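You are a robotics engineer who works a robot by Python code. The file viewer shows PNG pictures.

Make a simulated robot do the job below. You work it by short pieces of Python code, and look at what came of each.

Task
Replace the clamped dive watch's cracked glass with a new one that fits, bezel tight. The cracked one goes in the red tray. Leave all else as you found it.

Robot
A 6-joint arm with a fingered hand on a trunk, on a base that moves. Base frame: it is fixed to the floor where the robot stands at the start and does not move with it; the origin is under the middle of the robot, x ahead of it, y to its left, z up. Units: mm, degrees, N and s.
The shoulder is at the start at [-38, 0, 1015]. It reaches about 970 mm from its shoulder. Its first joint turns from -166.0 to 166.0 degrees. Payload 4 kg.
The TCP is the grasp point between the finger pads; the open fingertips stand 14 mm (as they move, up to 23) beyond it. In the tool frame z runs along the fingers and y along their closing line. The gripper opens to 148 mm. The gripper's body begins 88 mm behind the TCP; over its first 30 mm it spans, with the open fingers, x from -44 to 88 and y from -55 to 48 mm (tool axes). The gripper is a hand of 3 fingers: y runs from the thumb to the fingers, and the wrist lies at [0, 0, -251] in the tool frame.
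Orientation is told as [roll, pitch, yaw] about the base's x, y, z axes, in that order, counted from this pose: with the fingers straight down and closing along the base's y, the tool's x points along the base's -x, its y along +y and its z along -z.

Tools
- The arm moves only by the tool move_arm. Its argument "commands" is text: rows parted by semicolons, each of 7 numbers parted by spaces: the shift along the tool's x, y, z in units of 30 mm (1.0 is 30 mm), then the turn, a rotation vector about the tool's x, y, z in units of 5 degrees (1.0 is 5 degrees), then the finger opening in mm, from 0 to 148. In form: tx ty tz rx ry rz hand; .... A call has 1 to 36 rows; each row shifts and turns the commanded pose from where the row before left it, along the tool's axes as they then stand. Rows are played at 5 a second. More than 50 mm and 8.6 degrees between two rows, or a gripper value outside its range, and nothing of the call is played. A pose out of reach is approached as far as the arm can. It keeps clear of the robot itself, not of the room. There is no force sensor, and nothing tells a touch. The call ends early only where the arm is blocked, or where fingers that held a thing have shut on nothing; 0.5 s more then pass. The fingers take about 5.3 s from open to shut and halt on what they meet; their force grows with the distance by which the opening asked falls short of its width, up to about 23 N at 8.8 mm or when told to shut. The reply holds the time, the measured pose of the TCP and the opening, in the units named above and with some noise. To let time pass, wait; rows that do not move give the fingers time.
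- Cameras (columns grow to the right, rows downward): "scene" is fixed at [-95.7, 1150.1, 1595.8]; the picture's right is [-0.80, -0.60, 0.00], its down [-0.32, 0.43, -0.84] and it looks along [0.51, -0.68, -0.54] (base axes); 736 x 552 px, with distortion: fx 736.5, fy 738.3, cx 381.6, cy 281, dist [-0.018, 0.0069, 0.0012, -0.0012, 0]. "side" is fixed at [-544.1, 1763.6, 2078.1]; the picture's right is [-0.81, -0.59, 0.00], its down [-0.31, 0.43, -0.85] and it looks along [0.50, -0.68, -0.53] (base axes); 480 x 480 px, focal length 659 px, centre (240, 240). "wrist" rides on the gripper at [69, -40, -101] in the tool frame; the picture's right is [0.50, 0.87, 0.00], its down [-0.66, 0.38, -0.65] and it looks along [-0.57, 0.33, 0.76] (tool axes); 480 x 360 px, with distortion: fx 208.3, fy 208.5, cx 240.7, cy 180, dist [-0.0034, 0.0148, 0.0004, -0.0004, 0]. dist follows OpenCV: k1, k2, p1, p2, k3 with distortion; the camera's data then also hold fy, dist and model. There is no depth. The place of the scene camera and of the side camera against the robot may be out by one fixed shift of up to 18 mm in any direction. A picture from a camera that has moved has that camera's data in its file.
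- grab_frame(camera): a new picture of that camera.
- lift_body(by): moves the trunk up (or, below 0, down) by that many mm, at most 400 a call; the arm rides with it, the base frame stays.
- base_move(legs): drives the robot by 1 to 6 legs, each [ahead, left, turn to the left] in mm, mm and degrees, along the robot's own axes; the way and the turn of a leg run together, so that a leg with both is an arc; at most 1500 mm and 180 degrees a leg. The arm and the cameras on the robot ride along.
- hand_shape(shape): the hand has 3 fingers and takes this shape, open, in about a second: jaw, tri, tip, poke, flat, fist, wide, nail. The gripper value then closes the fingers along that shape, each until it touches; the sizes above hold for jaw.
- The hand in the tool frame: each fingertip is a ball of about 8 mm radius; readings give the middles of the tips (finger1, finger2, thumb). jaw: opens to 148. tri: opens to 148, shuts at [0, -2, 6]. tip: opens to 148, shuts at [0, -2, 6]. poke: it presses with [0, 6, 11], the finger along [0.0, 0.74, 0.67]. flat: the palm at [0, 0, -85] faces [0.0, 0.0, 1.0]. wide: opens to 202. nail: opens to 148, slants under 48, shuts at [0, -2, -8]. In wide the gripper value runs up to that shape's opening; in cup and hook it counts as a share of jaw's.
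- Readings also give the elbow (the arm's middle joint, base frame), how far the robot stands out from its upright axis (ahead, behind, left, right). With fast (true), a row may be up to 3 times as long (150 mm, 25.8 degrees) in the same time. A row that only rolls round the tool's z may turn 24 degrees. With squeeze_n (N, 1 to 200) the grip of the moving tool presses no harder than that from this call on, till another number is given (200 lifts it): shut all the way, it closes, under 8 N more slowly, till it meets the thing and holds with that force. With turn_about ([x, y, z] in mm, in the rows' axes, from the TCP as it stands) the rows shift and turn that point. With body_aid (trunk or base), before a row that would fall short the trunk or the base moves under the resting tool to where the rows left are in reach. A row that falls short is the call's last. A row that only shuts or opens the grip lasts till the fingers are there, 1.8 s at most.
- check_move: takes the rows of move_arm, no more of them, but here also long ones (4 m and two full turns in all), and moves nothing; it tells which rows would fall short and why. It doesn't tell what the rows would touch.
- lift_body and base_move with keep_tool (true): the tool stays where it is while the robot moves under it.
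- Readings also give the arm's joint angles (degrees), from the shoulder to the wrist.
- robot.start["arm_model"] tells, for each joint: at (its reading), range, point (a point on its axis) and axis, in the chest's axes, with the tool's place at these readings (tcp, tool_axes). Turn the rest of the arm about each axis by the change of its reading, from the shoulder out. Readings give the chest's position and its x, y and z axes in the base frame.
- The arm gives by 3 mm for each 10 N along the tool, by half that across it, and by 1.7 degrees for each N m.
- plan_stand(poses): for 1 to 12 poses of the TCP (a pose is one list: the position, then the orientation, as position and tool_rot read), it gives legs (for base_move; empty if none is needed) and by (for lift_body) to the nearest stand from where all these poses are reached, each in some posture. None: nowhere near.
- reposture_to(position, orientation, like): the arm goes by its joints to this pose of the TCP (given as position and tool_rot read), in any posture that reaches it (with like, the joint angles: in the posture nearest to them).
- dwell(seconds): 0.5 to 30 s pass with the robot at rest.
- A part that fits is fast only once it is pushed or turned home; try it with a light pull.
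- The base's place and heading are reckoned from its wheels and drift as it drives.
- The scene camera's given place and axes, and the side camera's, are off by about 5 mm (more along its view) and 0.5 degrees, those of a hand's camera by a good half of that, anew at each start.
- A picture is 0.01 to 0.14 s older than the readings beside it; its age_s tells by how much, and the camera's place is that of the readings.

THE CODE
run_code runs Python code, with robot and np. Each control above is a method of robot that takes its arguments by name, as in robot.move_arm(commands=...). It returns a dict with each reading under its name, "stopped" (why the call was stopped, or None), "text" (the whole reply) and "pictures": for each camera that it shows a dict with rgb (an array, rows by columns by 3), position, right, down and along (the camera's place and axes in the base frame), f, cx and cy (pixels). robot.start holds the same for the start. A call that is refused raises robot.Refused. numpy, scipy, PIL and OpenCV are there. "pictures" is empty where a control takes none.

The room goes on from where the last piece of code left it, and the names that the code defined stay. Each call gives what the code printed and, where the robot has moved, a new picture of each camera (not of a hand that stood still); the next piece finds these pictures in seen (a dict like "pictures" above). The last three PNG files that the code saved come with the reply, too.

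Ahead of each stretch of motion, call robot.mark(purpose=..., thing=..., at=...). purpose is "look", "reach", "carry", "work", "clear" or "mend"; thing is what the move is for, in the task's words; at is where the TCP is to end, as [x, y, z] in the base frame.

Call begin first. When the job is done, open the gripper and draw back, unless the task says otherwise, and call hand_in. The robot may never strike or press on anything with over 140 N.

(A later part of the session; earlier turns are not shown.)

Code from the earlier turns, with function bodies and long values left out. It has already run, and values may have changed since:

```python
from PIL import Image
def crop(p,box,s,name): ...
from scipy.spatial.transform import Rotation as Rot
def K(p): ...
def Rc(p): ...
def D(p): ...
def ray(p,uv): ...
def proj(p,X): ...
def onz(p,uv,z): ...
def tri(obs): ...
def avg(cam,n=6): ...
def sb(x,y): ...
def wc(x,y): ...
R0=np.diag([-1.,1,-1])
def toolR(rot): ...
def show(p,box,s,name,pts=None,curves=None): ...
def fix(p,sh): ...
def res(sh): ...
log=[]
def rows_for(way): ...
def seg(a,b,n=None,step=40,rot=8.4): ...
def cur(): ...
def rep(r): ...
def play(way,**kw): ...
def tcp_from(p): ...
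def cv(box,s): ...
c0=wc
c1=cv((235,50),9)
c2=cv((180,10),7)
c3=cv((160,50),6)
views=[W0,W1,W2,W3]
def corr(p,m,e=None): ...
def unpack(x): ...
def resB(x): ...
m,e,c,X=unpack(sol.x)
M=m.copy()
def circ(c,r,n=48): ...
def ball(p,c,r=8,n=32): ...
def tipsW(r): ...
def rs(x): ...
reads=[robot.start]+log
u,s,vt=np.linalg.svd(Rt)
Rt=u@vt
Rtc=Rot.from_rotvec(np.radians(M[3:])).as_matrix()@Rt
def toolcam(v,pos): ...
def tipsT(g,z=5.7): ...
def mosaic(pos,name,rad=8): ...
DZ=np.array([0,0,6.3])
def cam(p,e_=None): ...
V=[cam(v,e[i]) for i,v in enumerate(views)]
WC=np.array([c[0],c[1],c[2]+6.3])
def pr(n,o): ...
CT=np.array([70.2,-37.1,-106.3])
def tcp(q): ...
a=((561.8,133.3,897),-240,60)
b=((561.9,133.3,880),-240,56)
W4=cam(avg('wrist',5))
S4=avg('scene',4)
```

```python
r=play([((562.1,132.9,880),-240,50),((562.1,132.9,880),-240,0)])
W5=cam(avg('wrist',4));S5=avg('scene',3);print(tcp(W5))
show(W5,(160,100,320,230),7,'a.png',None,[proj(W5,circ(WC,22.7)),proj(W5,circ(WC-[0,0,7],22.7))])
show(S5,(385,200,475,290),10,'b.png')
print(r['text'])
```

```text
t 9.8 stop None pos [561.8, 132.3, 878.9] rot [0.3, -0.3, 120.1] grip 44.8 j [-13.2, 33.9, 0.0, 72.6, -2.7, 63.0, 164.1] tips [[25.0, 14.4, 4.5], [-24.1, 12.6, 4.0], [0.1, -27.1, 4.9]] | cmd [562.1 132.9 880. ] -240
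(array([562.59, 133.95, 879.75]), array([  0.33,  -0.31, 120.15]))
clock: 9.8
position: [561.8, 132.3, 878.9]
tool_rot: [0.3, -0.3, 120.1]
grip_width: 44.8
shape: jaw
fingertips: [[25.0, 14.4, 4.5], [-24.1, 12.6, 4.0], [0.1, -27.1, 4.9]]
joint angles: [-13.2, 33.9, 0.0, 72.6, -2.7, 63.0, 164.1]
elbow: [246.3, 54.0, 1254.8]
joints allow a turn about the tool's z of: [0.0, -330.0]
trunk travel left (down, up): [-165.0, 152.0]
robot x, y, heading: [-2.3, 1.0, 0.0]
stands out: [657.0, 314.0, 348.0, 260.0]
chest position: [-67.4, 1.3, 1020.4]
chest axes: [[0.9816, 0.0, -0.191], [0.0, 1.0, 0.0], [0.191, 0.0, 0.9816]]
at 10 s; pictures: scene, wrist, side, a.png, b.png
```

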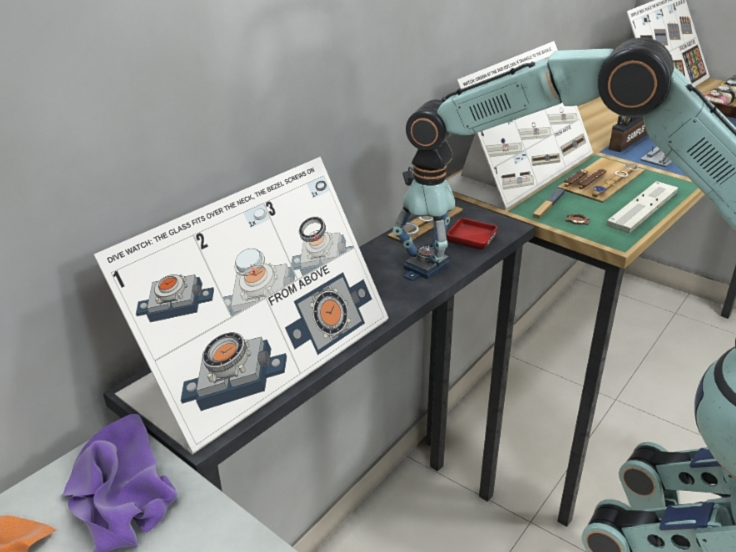

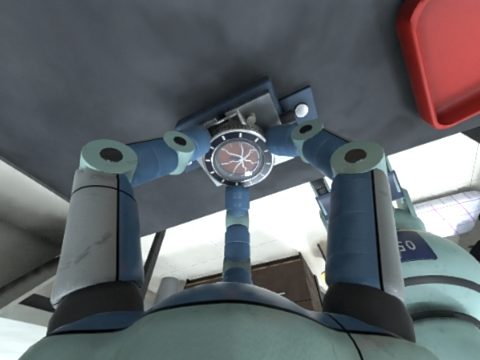

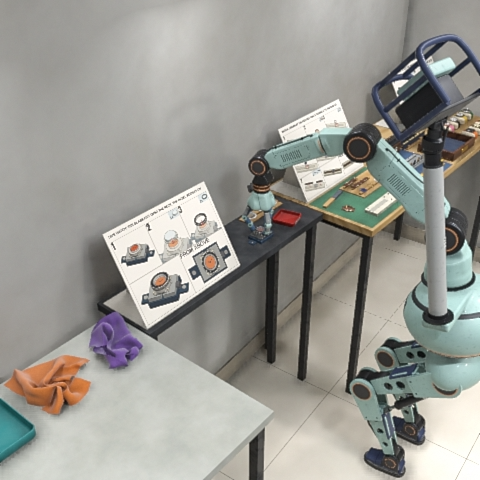

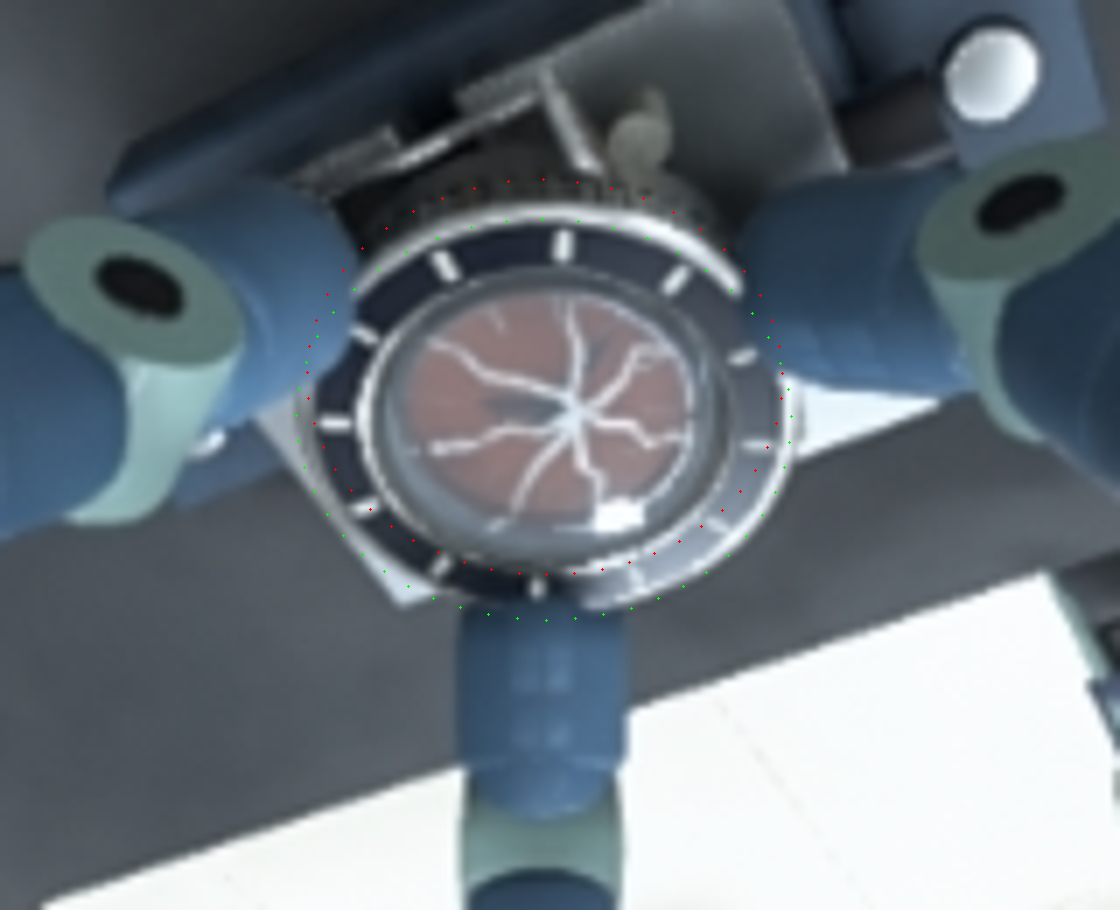

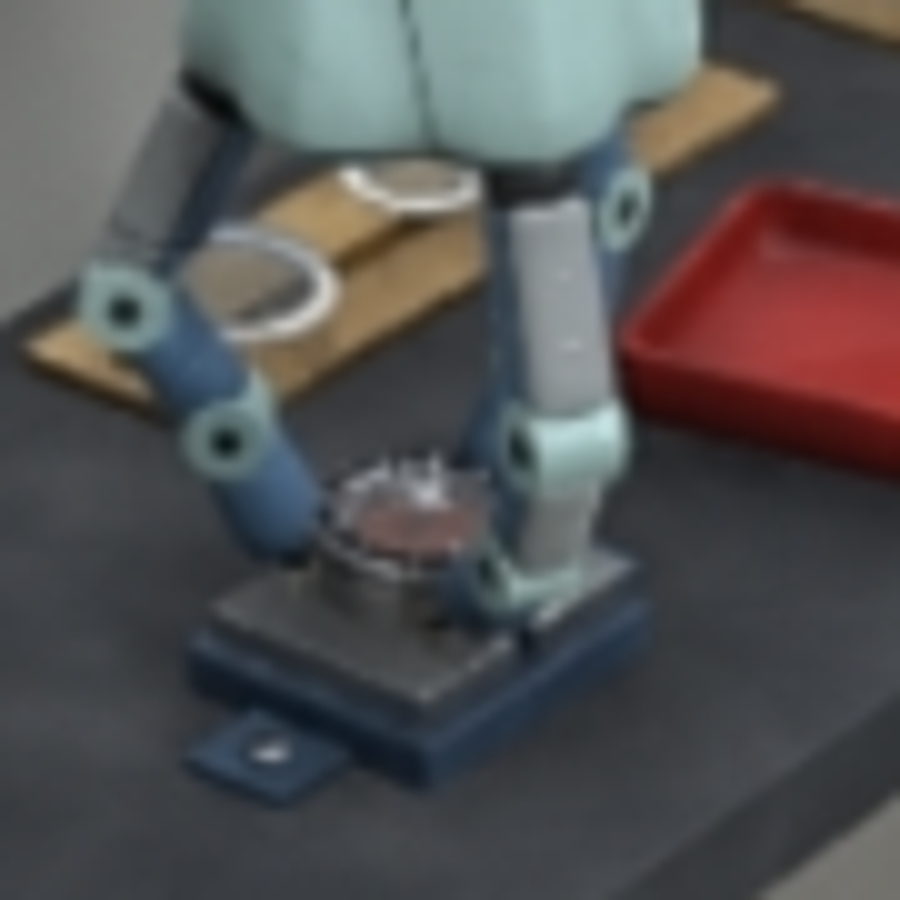

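```python
robot.mark(purpose='work',thing='bezel',at=[562,133,881])
a=((562.1,132.9,880),-216,0);b=((562.1,132.9,880.4),-120,0)
r=play(seg(cur(),a,3)+seg(a,b,12))
W6=cam(avg('wrist',4));S6=avg('scene',3);print(tcp(W6))
show(W6,(160,100,320,230),7,'a.png',None,[proj(W6,circ(WC,22.7)),proj(W6,circ(WC-[0,0,7],22.7))])
show(S6,(385,200,475,290),10,'b.png')
```

```text
t 13.3 stop None pos [562.1, 130.5, 879.4] rot [0.1, 0.0, -119.7] grip 44.6 j [-13.0, 33.7, 0.0, 72.9, -2.7, 62.7, 43.8] tips [[23.9, 14.2, 4.0], [-21.6, 13.5, 4.4], [-0.4, -27.1, 5.1]] | cmd [562.1 132.9 880.4] -120.0
(array([561.91, 132.92, 880.56]), array([   0.02,    0.18, -119.82]))
at 13 s; pictures: scene, wrist, side, a.png, b.png
```

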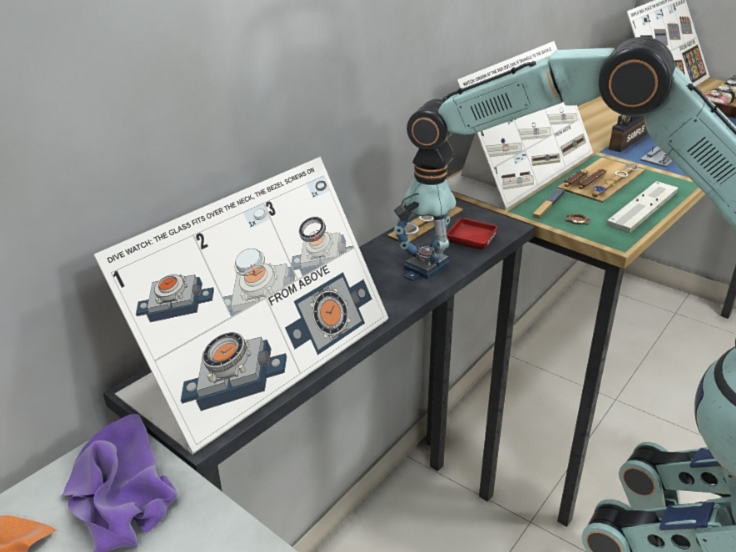

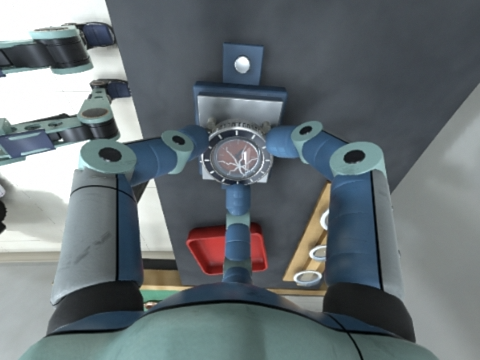

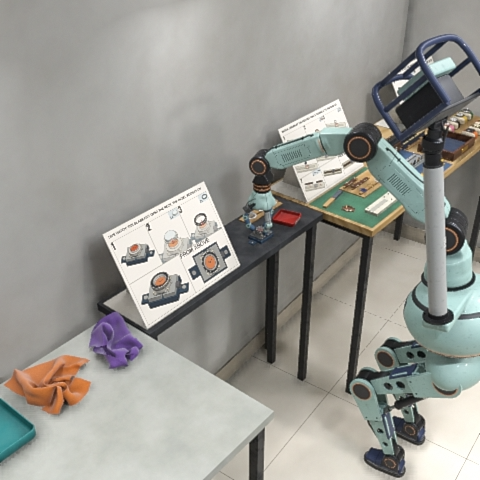

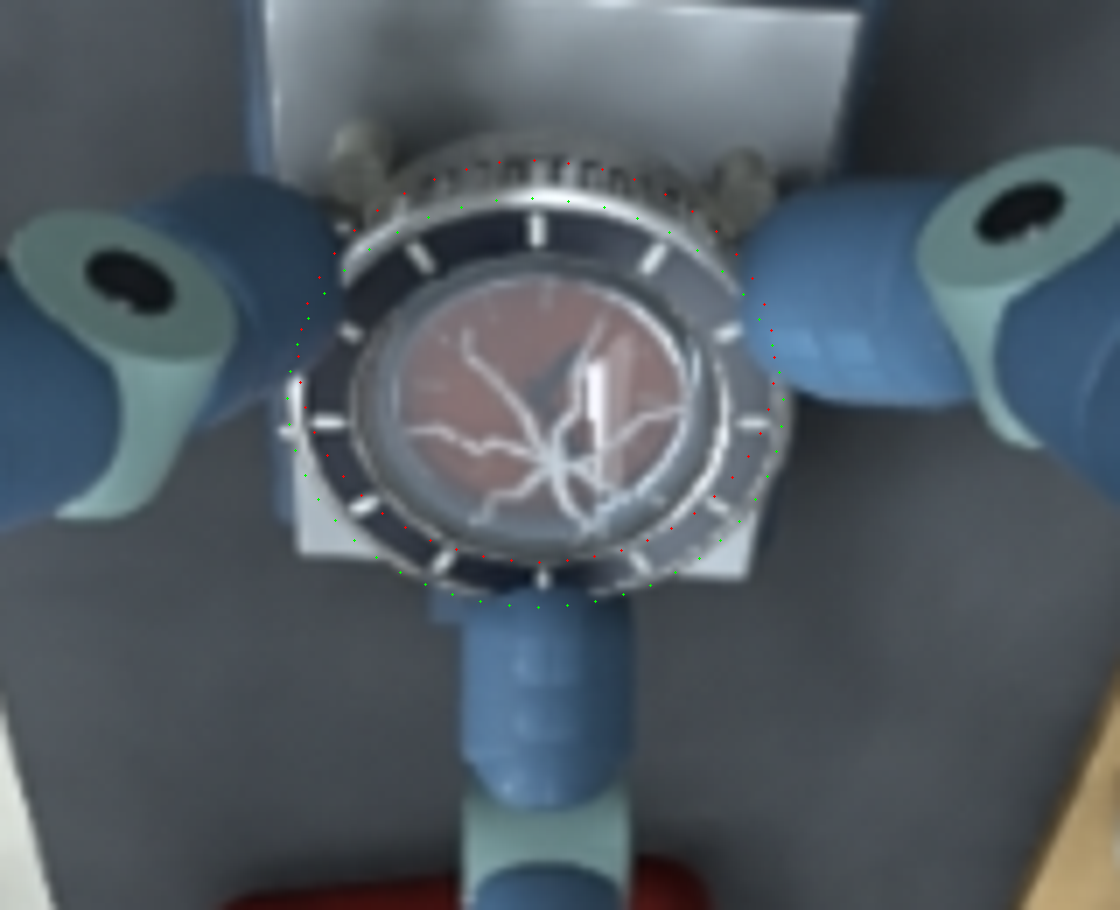

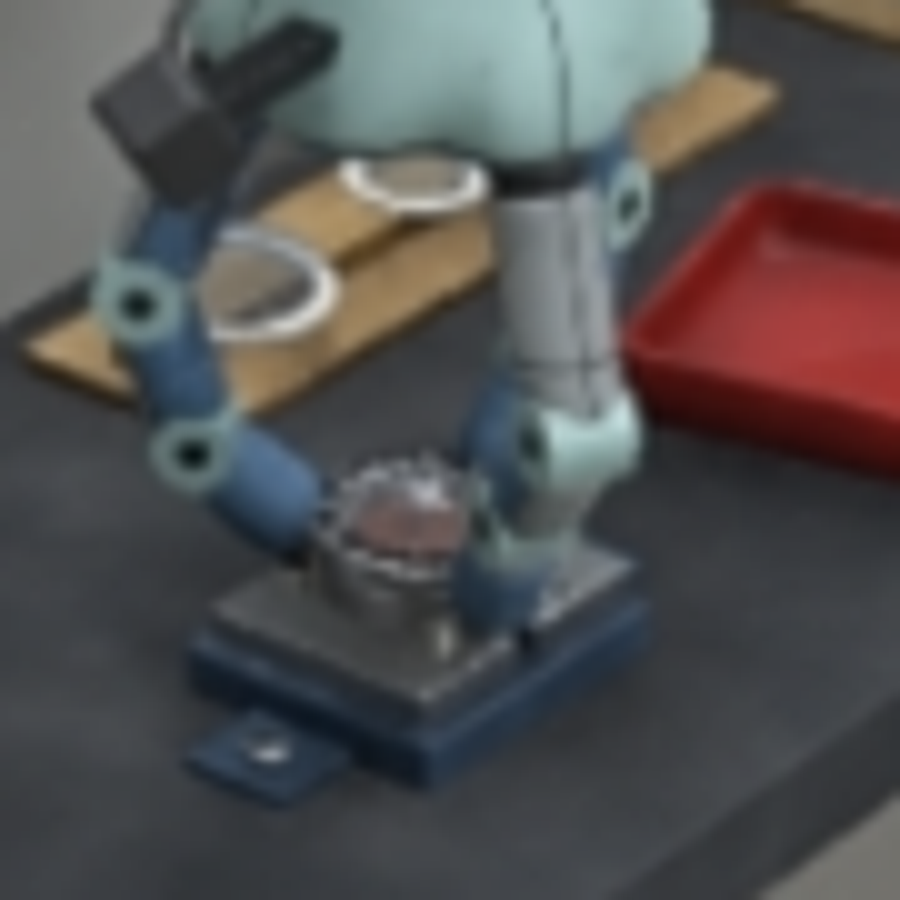

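```python
from scipy.ndimage import map_coordinates, gaussian_filter
from scipy.optimize import minimize
def marks_tool(v,x0=None,verbose=True):
    # bezel marks in the tool frame: centre xyz, phase
    q=toolcam(v,CT);g=v['rgb'].astype(float).mean(2);g=gaussian_filter(g,0.6)
    def pts_(x,da=0):
        a=np.radians(x[3]+30*np.arange(12)+da)
        return np.concatenate([np.c_[x[0]+rr*np.cos(a),x[1]+rr*np.sin(a),np.full(12,x[2])] for rr in (18.3,19.37,20.4)])
    def smp(Q):
        uv=proj(q,Q);return map_coordinates(g,[uv[:,1],uv[:,0]],order=3,prefilter=False)
    def f(x): return -np.mean(smp(pts_(x))-.5*smp(pts_(x,7))-.5*smp(pts_(x,-7)))
    best=None
    for z in ([1,3,5] if x0 is None else [x0]):
        for ph_ in range(0,30,5):
            s0=np.array([0,0,z,ph_],float)
            o=minimize(f,s0,method='Nelder-Mead',options=dict(initial_simplex=s0+np.vstack([np.zeros(4),np.diag([.8,.8,1,2])]),xatol=.02,fatol=.02))
            if best is None or o.fun<best.fun:best=o
    return best.x,best.fun
for v in (W4,W5,W6): print(marks_tool(v))
b=((562.1,132.9,881.0),-15,0)
r=play(seg(cur(),b,13))
W7=cam(avg('wrist',4));S7=avg('scene',3);print(tcp(W7),marks_tool(W7))
show(W7,(160,100,320,230),7,'a.png')
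show(S7,(385,200,475,290),10,'b.png')
```

```text
(array([1.05, 0.58, 2.69, 3.91]), np.float64(-75.94722707543986))
(array([0.85, 0.73, 2.61, 3.93]), np.float64(-71.47860655227116))
(array([ 1.58, -0.62,  2.71, 30.05]), np.float64(-66.43130793258985))
t 16.3 stop None pos [562.8, 132.4, 880.3] rot [0.2, 0.2, -14.6] grip 44.9 j [-13.1, 33.9, 0.0, 72.5, -2.5, 62.8, -61.3] tips [[25.0, 12.9, 5.2], [-21.6, 13.5, 4.4], [0.2, -29.2, 5.1]] | cmd [562.1 132.9 881. ] -15.0
(array([562.46, 135.79, 880.89]), array([  0.23,   0.02, -14.58])) (array([ 2.03, -0.93,  2.54, -0.82]), np.float64(-92.04949594001293))
at 16 s; pictures: scene, wrist, side, a.png, b.png
```

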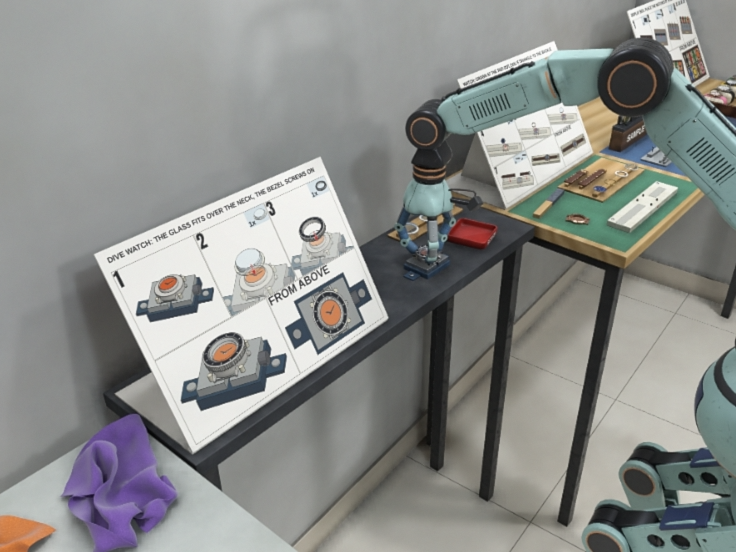

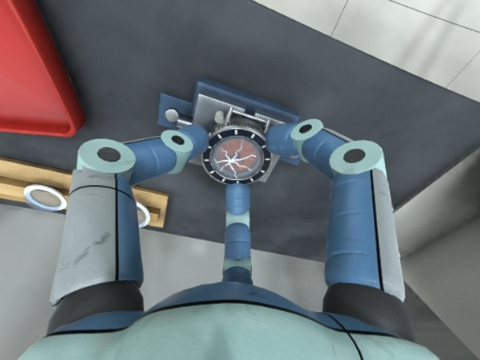

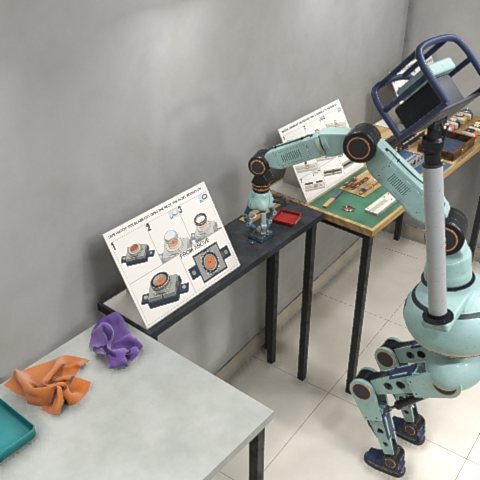

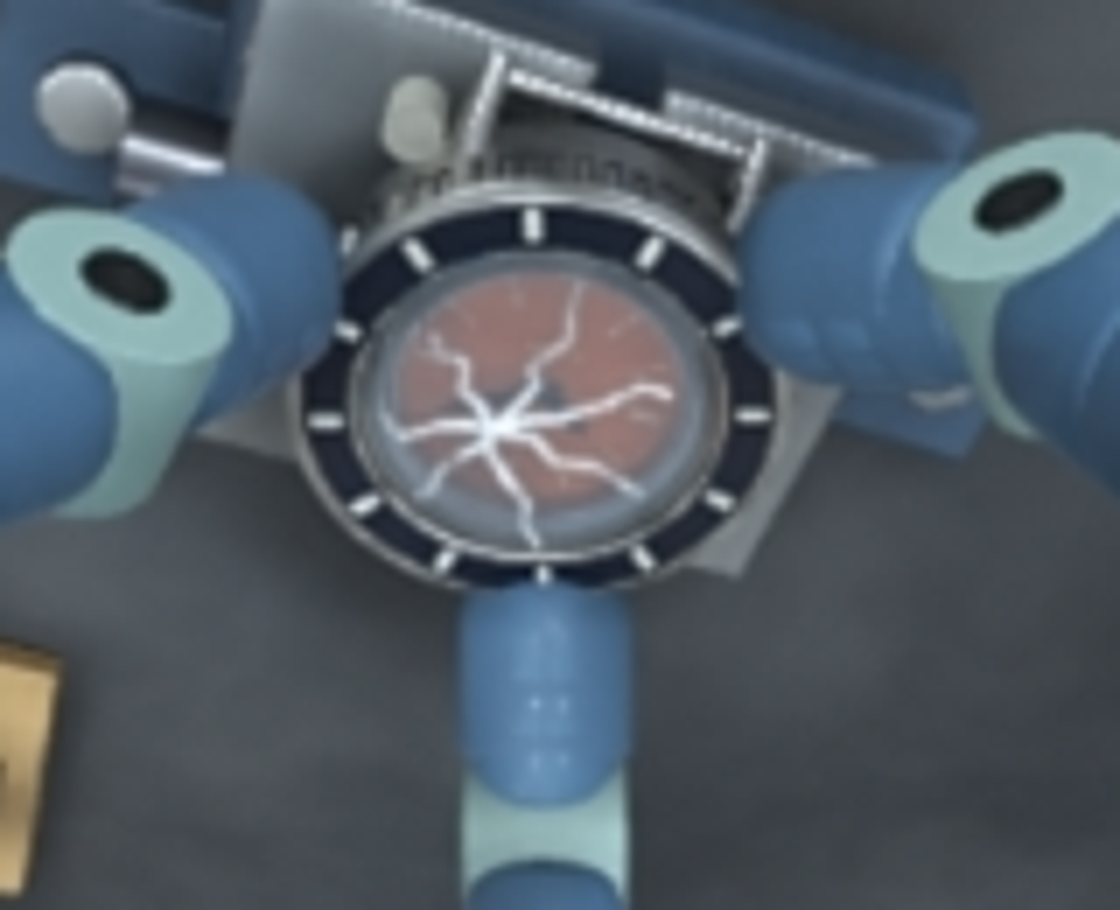

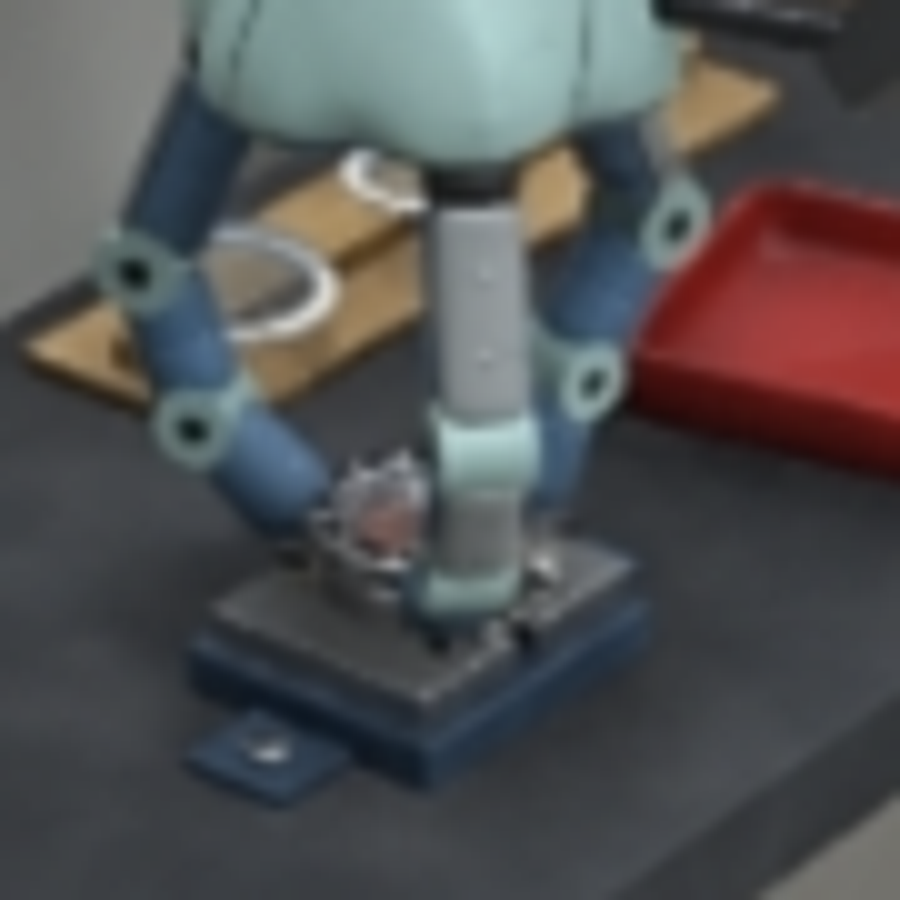

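```python
b=((562.1,132.9,881.8),91,0)
r=play(seg(cur(),b,13)+[((562.1,132.9,883.0),91,0),((562.1,132.9,884.0),91,0)])
W8=cam(avg('wrist',4));S8=avg('scene',3);print(tcp(W8),marks_tool(W8))
show(W8,(160,80,320,210),7,'a.png')
show(S8,(385,200,475,290),10,'b.png')
```

```text
t 19.4 stop None pos [559.9, 134.1, 881.3] rot [0.4, 0.1, 91.3] grip 44.4 j [-13.3, 34.0, 0.0, 72.3, -2.8, 63.5, -166.9] tips [[25.4, 13.8, 5.2], [-21.9, 13.7, 4.9], [-0.2, -28.1, 4.4]] | cmd [562.1 132.9 884. ] 91
(array([560.17, 135.59, 881.32]), array([ 0.58,  0.12, 91.3 ])) (array([ 1.64, -0.18,  3.32, -0.82]), np.float64(-89.84743299903204))
at 19 s; pictures: scene, wrist, side, a.png, b.png
```

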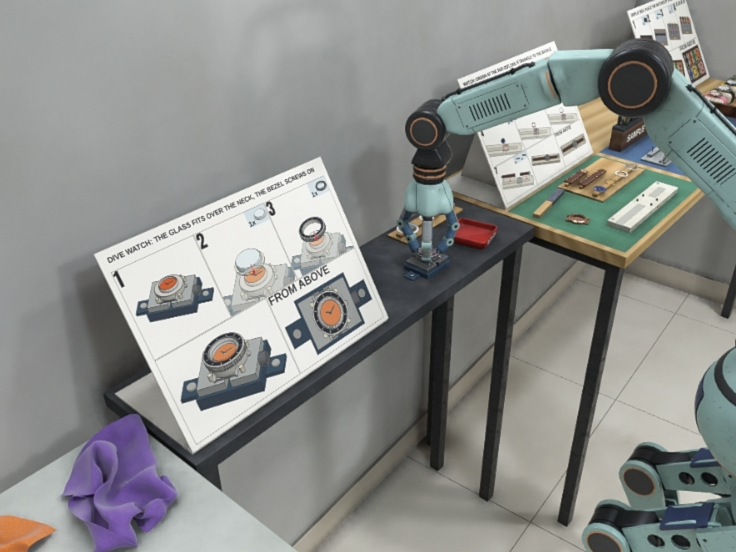

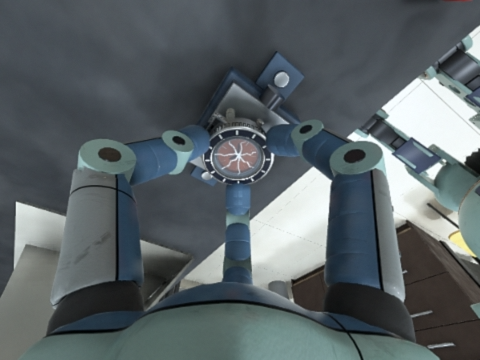

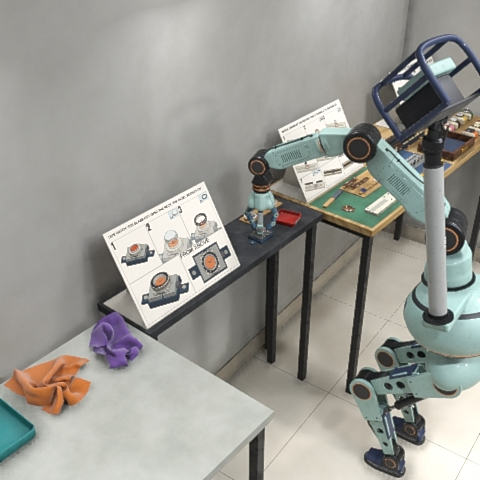

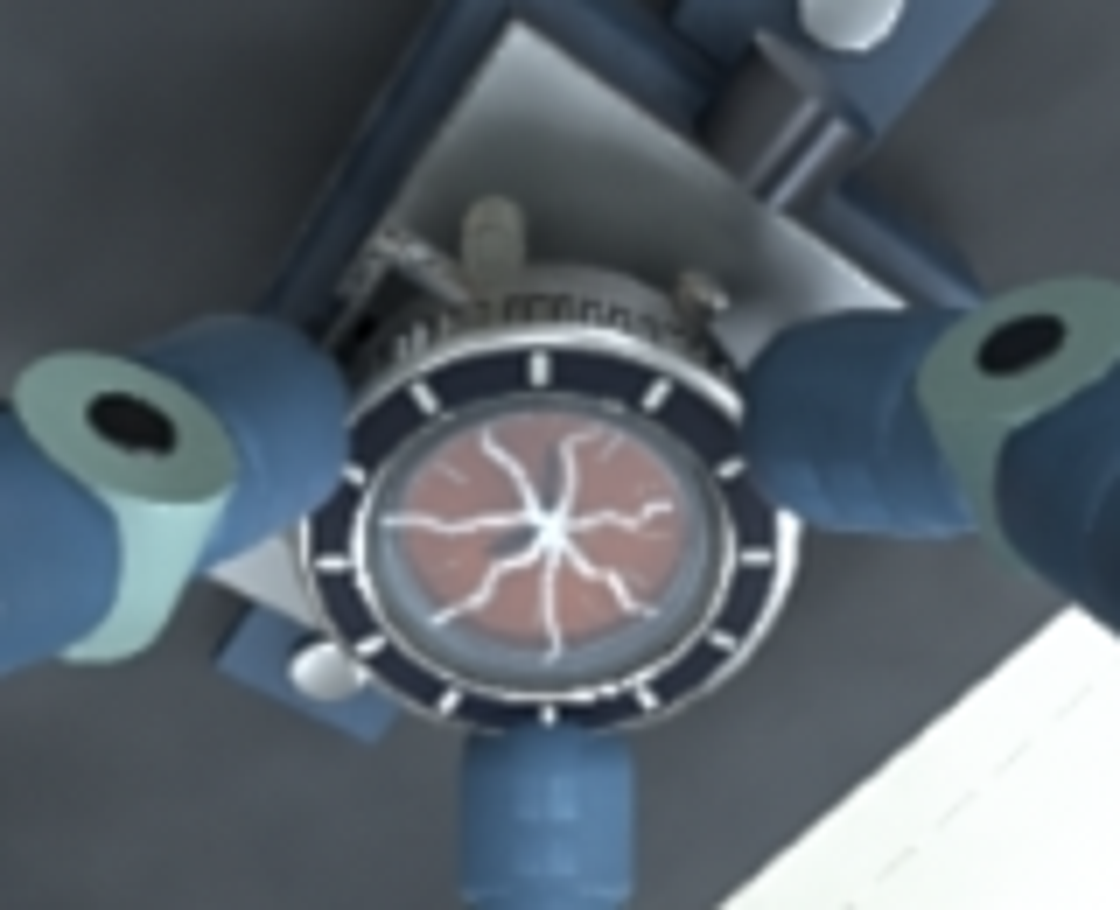

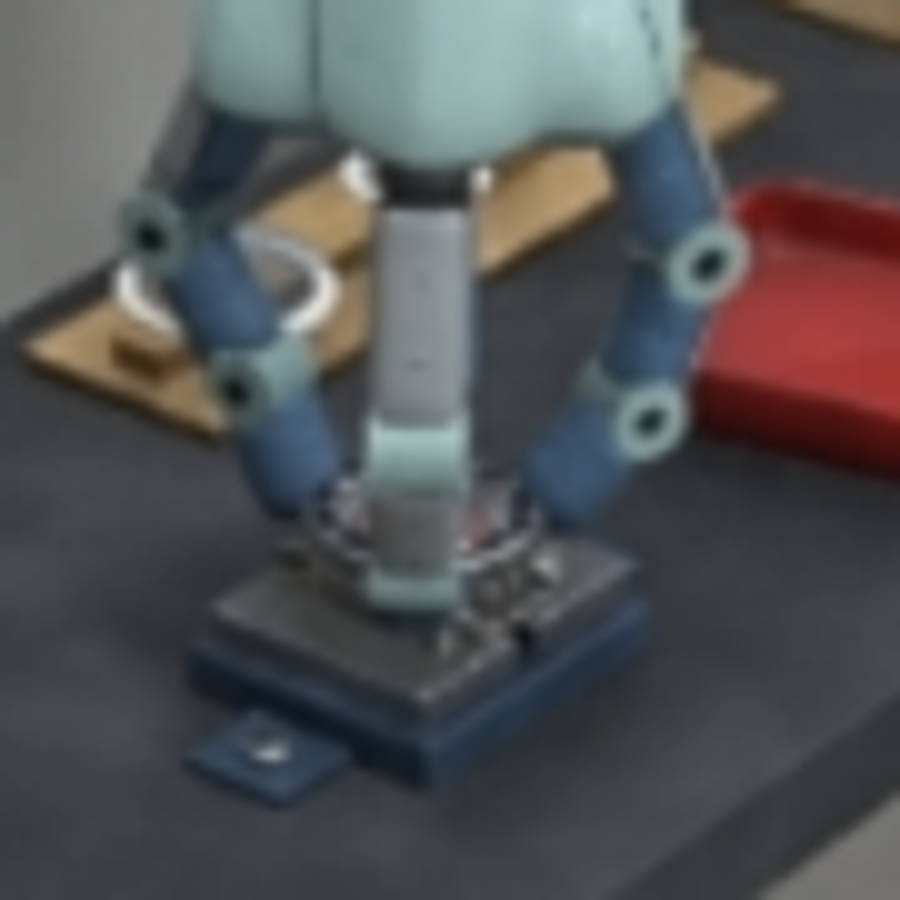

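```python
XY=(561.9,133.1)
w=[((*XY,881.3),91,0),((*XY,881.3),91,56),((*XY,880.0),84,56)]
w+=seg(w[-1],((*XY,880.0),-243,56),rot=23.5)
w+=[((*XY,880.0),-243,56),((*XY,880.0),-243,0)]
r=play(w)
W9=cam(avg('wrist',4));print(tcp(W9),marks_tool(W9))
show(W9,(160,80,320,210),7,'a.png')
```

```text
t 25.0 stop None pos [562.4, 133.2, 877.5] rot [0.2, -0.3, 117.2] grip 41.9 j [-13.1, 34.1, 0.0, 72.3, -2.5, 63.2, 166.8] tips [[24.0, 14.1, 5.3], [-26.7, 14.8, 5.8], [-0.2, -26.0, 4.2]] | cmd [561.9 133.1 880. ] -243
(array([562.88, 134.6 , 879.74]), array([  0.3 ,  -0.31, 117.18])) (array([ 0.08,  1.71,  1.69, 25.43]), np.float64(-67.73774223401831))
at 25 s; pictures: scene, wrist, side, a.png
```

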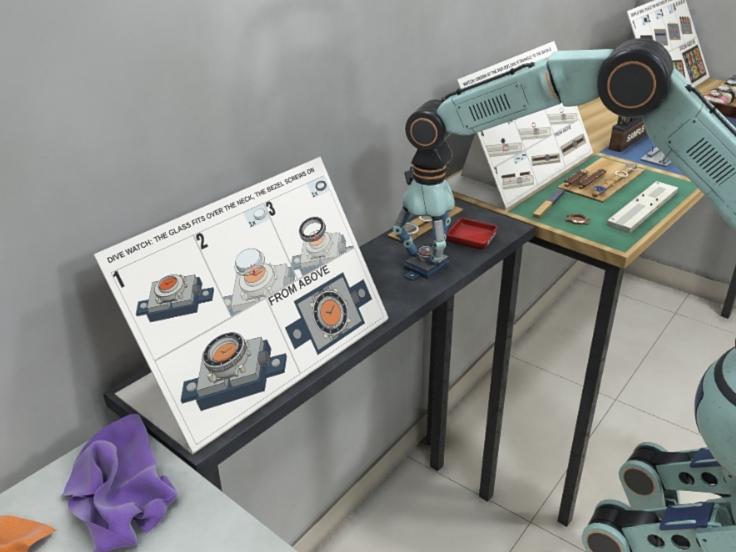

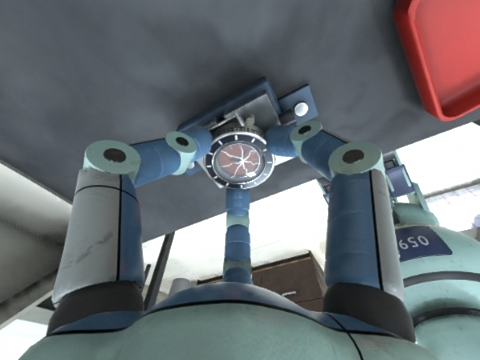

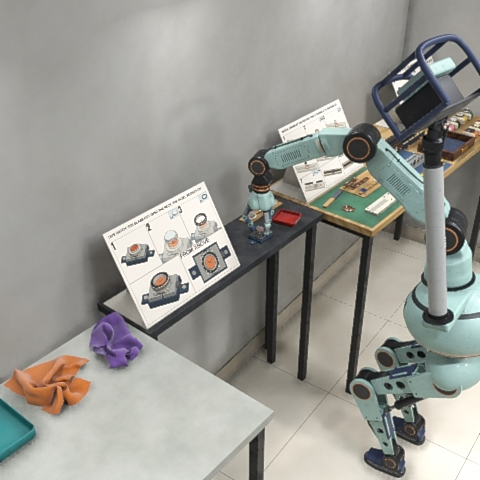

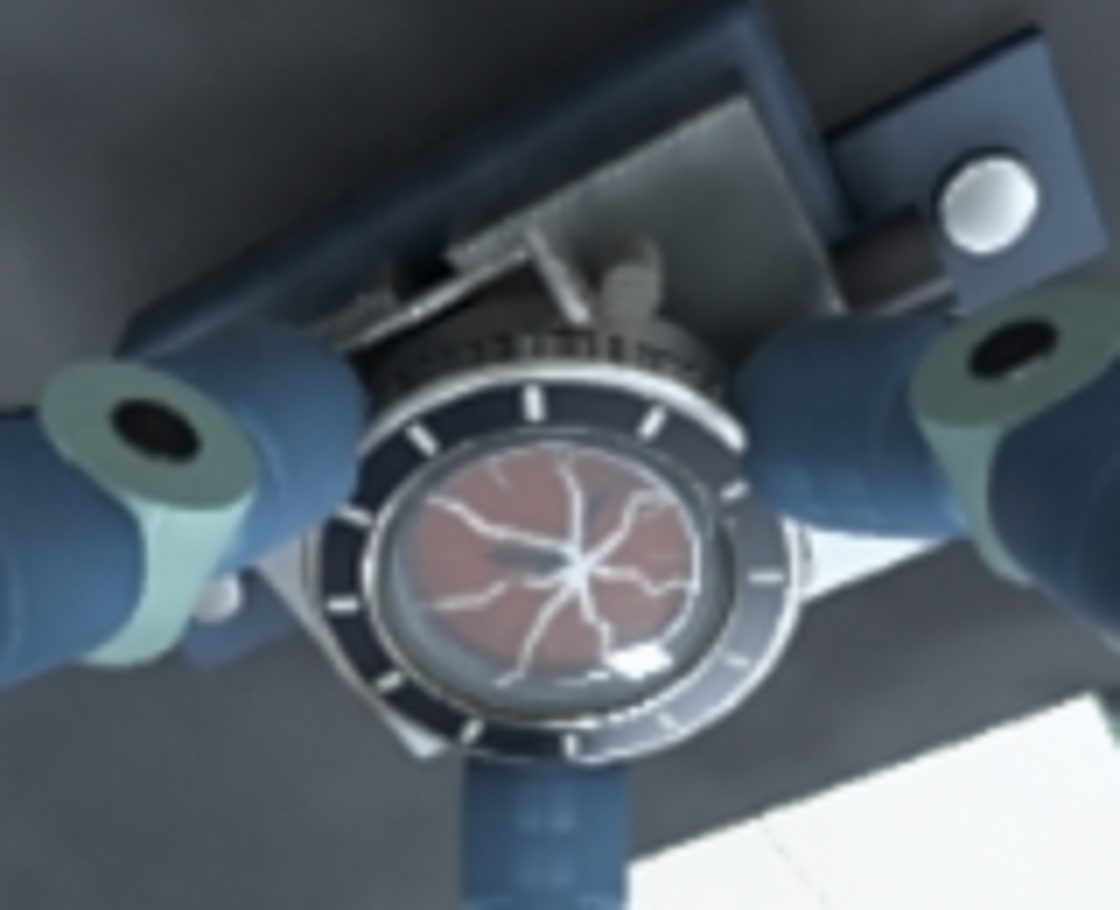

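```python
XY=(561.7,133.0)
w=seg(cur(),((*XY,881.0),-115,0),15);w+=seg(w[-1],((*XY,883.0),-73,0),5)
r=play(w)
W10=cam(avg('wrist',4));print(tcp(W10),marks_tool(W10))
show(W10,(160,80,320,210),7,'a.png',proj(W10,X+DZ))
```

```text
t 29.6 stop None pos [564.4, 127.6, 880.1] rot [0.1, -0.2, -73.0] grip 38.9 j [-12.8, 33.8, 0.0, 72.6, -3.0, 62.8, -3.0] tips [[11.7, 24.0, 3.3], [-18.0, 13.8, 3.2], [0.0, -28.4, 6.2]] | cmd [561.7 133.  883. ] -73.0
(array([566.39, 128.87, 880.85]), array([  0.14,  -0.16, -72.89])) (array([ 2.94, -5.95,  3.75, 24.65]), np.float64(-28.752963682449277))
at 30 s; pictures: scene, wrist, side, a.png
```

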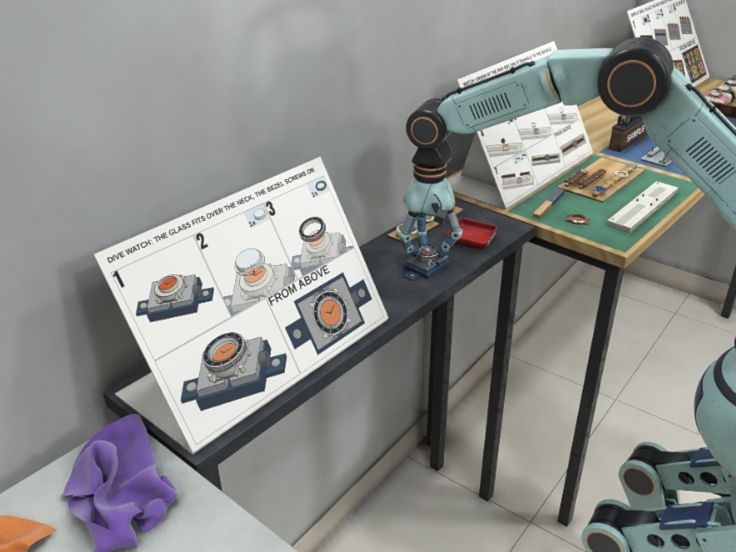

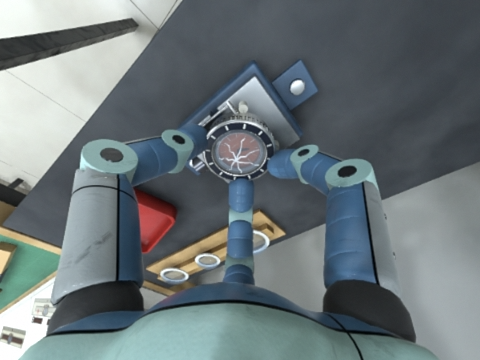

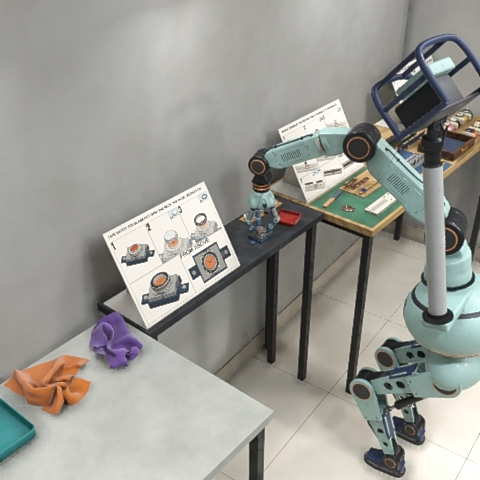

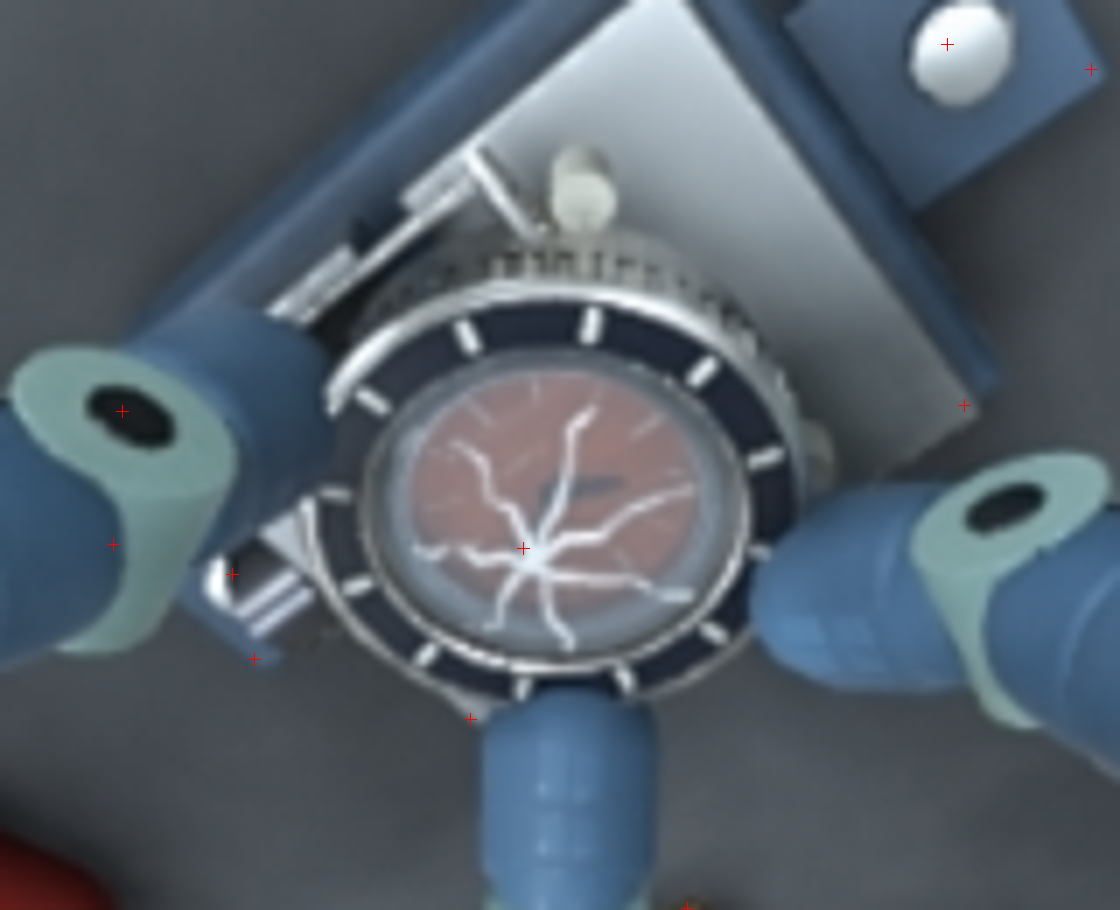

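```python
robot.mark(purpose='mend',thing='bezel',at=[562,132,881])
w=[((*XY,881.3),-73,0),((*XY,881.3),-73,58)]
XY=(561.7,132.2)
w+=[((*XY,881.0),-80,58)]
w+=seg(w[-1],((*XY,881.0),-243,58),rot=23.5)
r=play(w)
W11=cam(avg('wrist',4));print(tcp(W11),marks_tool(W11))
show(W11,(160,80,320,210),7,'a.png',proj(W11,X+DZ))
```

```text
t 32.7 stop None pos [562.0, 131.4, 880.6] rot [0.0, -0.2, 116.5] grip 59.2 j [-13.0, 33.7, 0.0, 72.7, -2.5, 62.9, 167.5] tips [[32.0, 19.1, 5.7], [-33.2, 18.7, 6.1], [0.2, -36.8, 5.9]] | cmd [561.7 132.2 881. ] -243.0
(array([562.72, 133.1 , 881.25]), array([  0.16,  -0.15, 116.54])) (array([-0.44,  1.33,  2.88, 18.66]), np.float64(-80.32936523006482))
at 33 s; pictures: scene, wrist, side, a.png
```

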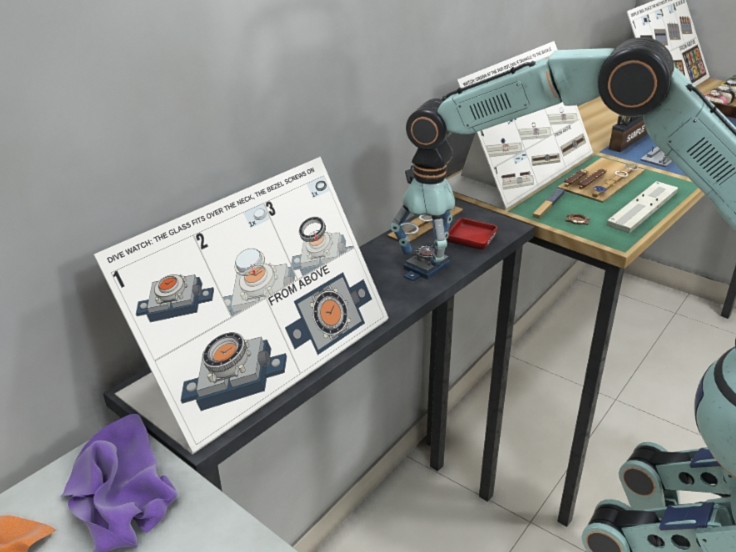

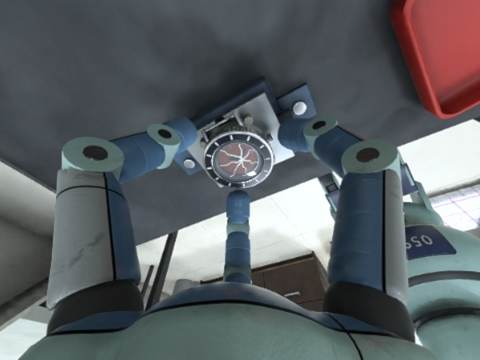

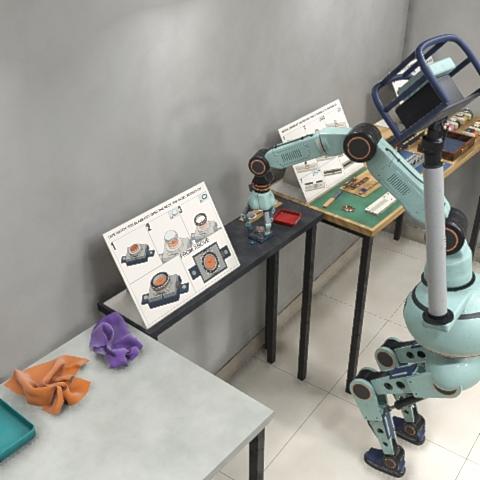

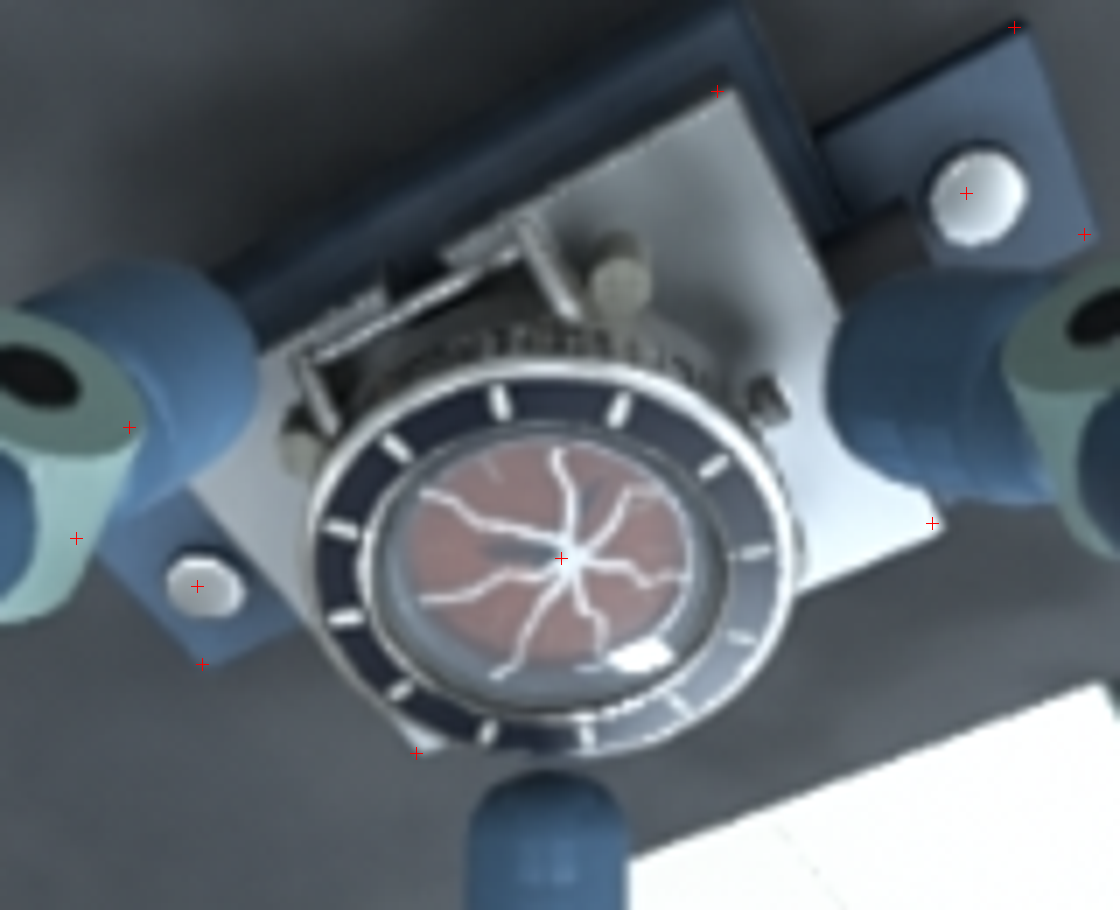

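```python
robot.mark(purpose='work',thing='bezel',at=[561,132,882])
XY=(560.6,132.1)
w=[((*XY,880.8),-243,52),((*XY,880.8),-243,0),((*XY,880.8),-243,0)]
w+=seg(w[-1],((*XY,881.6),-135,0),9)+[((*XY,883.0),-135,0)]
r=play(w,squeeze_n=10)
W12=cam(avg('wrist',4));print(tcp(W12),marks_tool(W12))
show(W12,(160,80,320,210),7,'a.png',proj(W12,X+DZ))
```

```text
t 36.5 stop None pos [560.7, 132.8, 881.7] rot [-0.1, 0.0, -134.9] grip 40.4 j [-13.0, 33.5, 0.0, 73.0, -2.5, 62.8, 58.8] tips [[25.0, 13.0, 5.9], [-23.5, 14.2, 5.4], [-0.4, -27.8, 6.0]] | cmd [560.6 132.1 883. ] -135
(array([561.45, 134.12, 882.2 ]), array([  -0.06,    0.1 , -134.78])) (array([ 0.77,  0.16,  2.94, 18.54]), np.float64(-63.14183113355052))
at 36 s; pictures: scene, wrist, side, a.png
```

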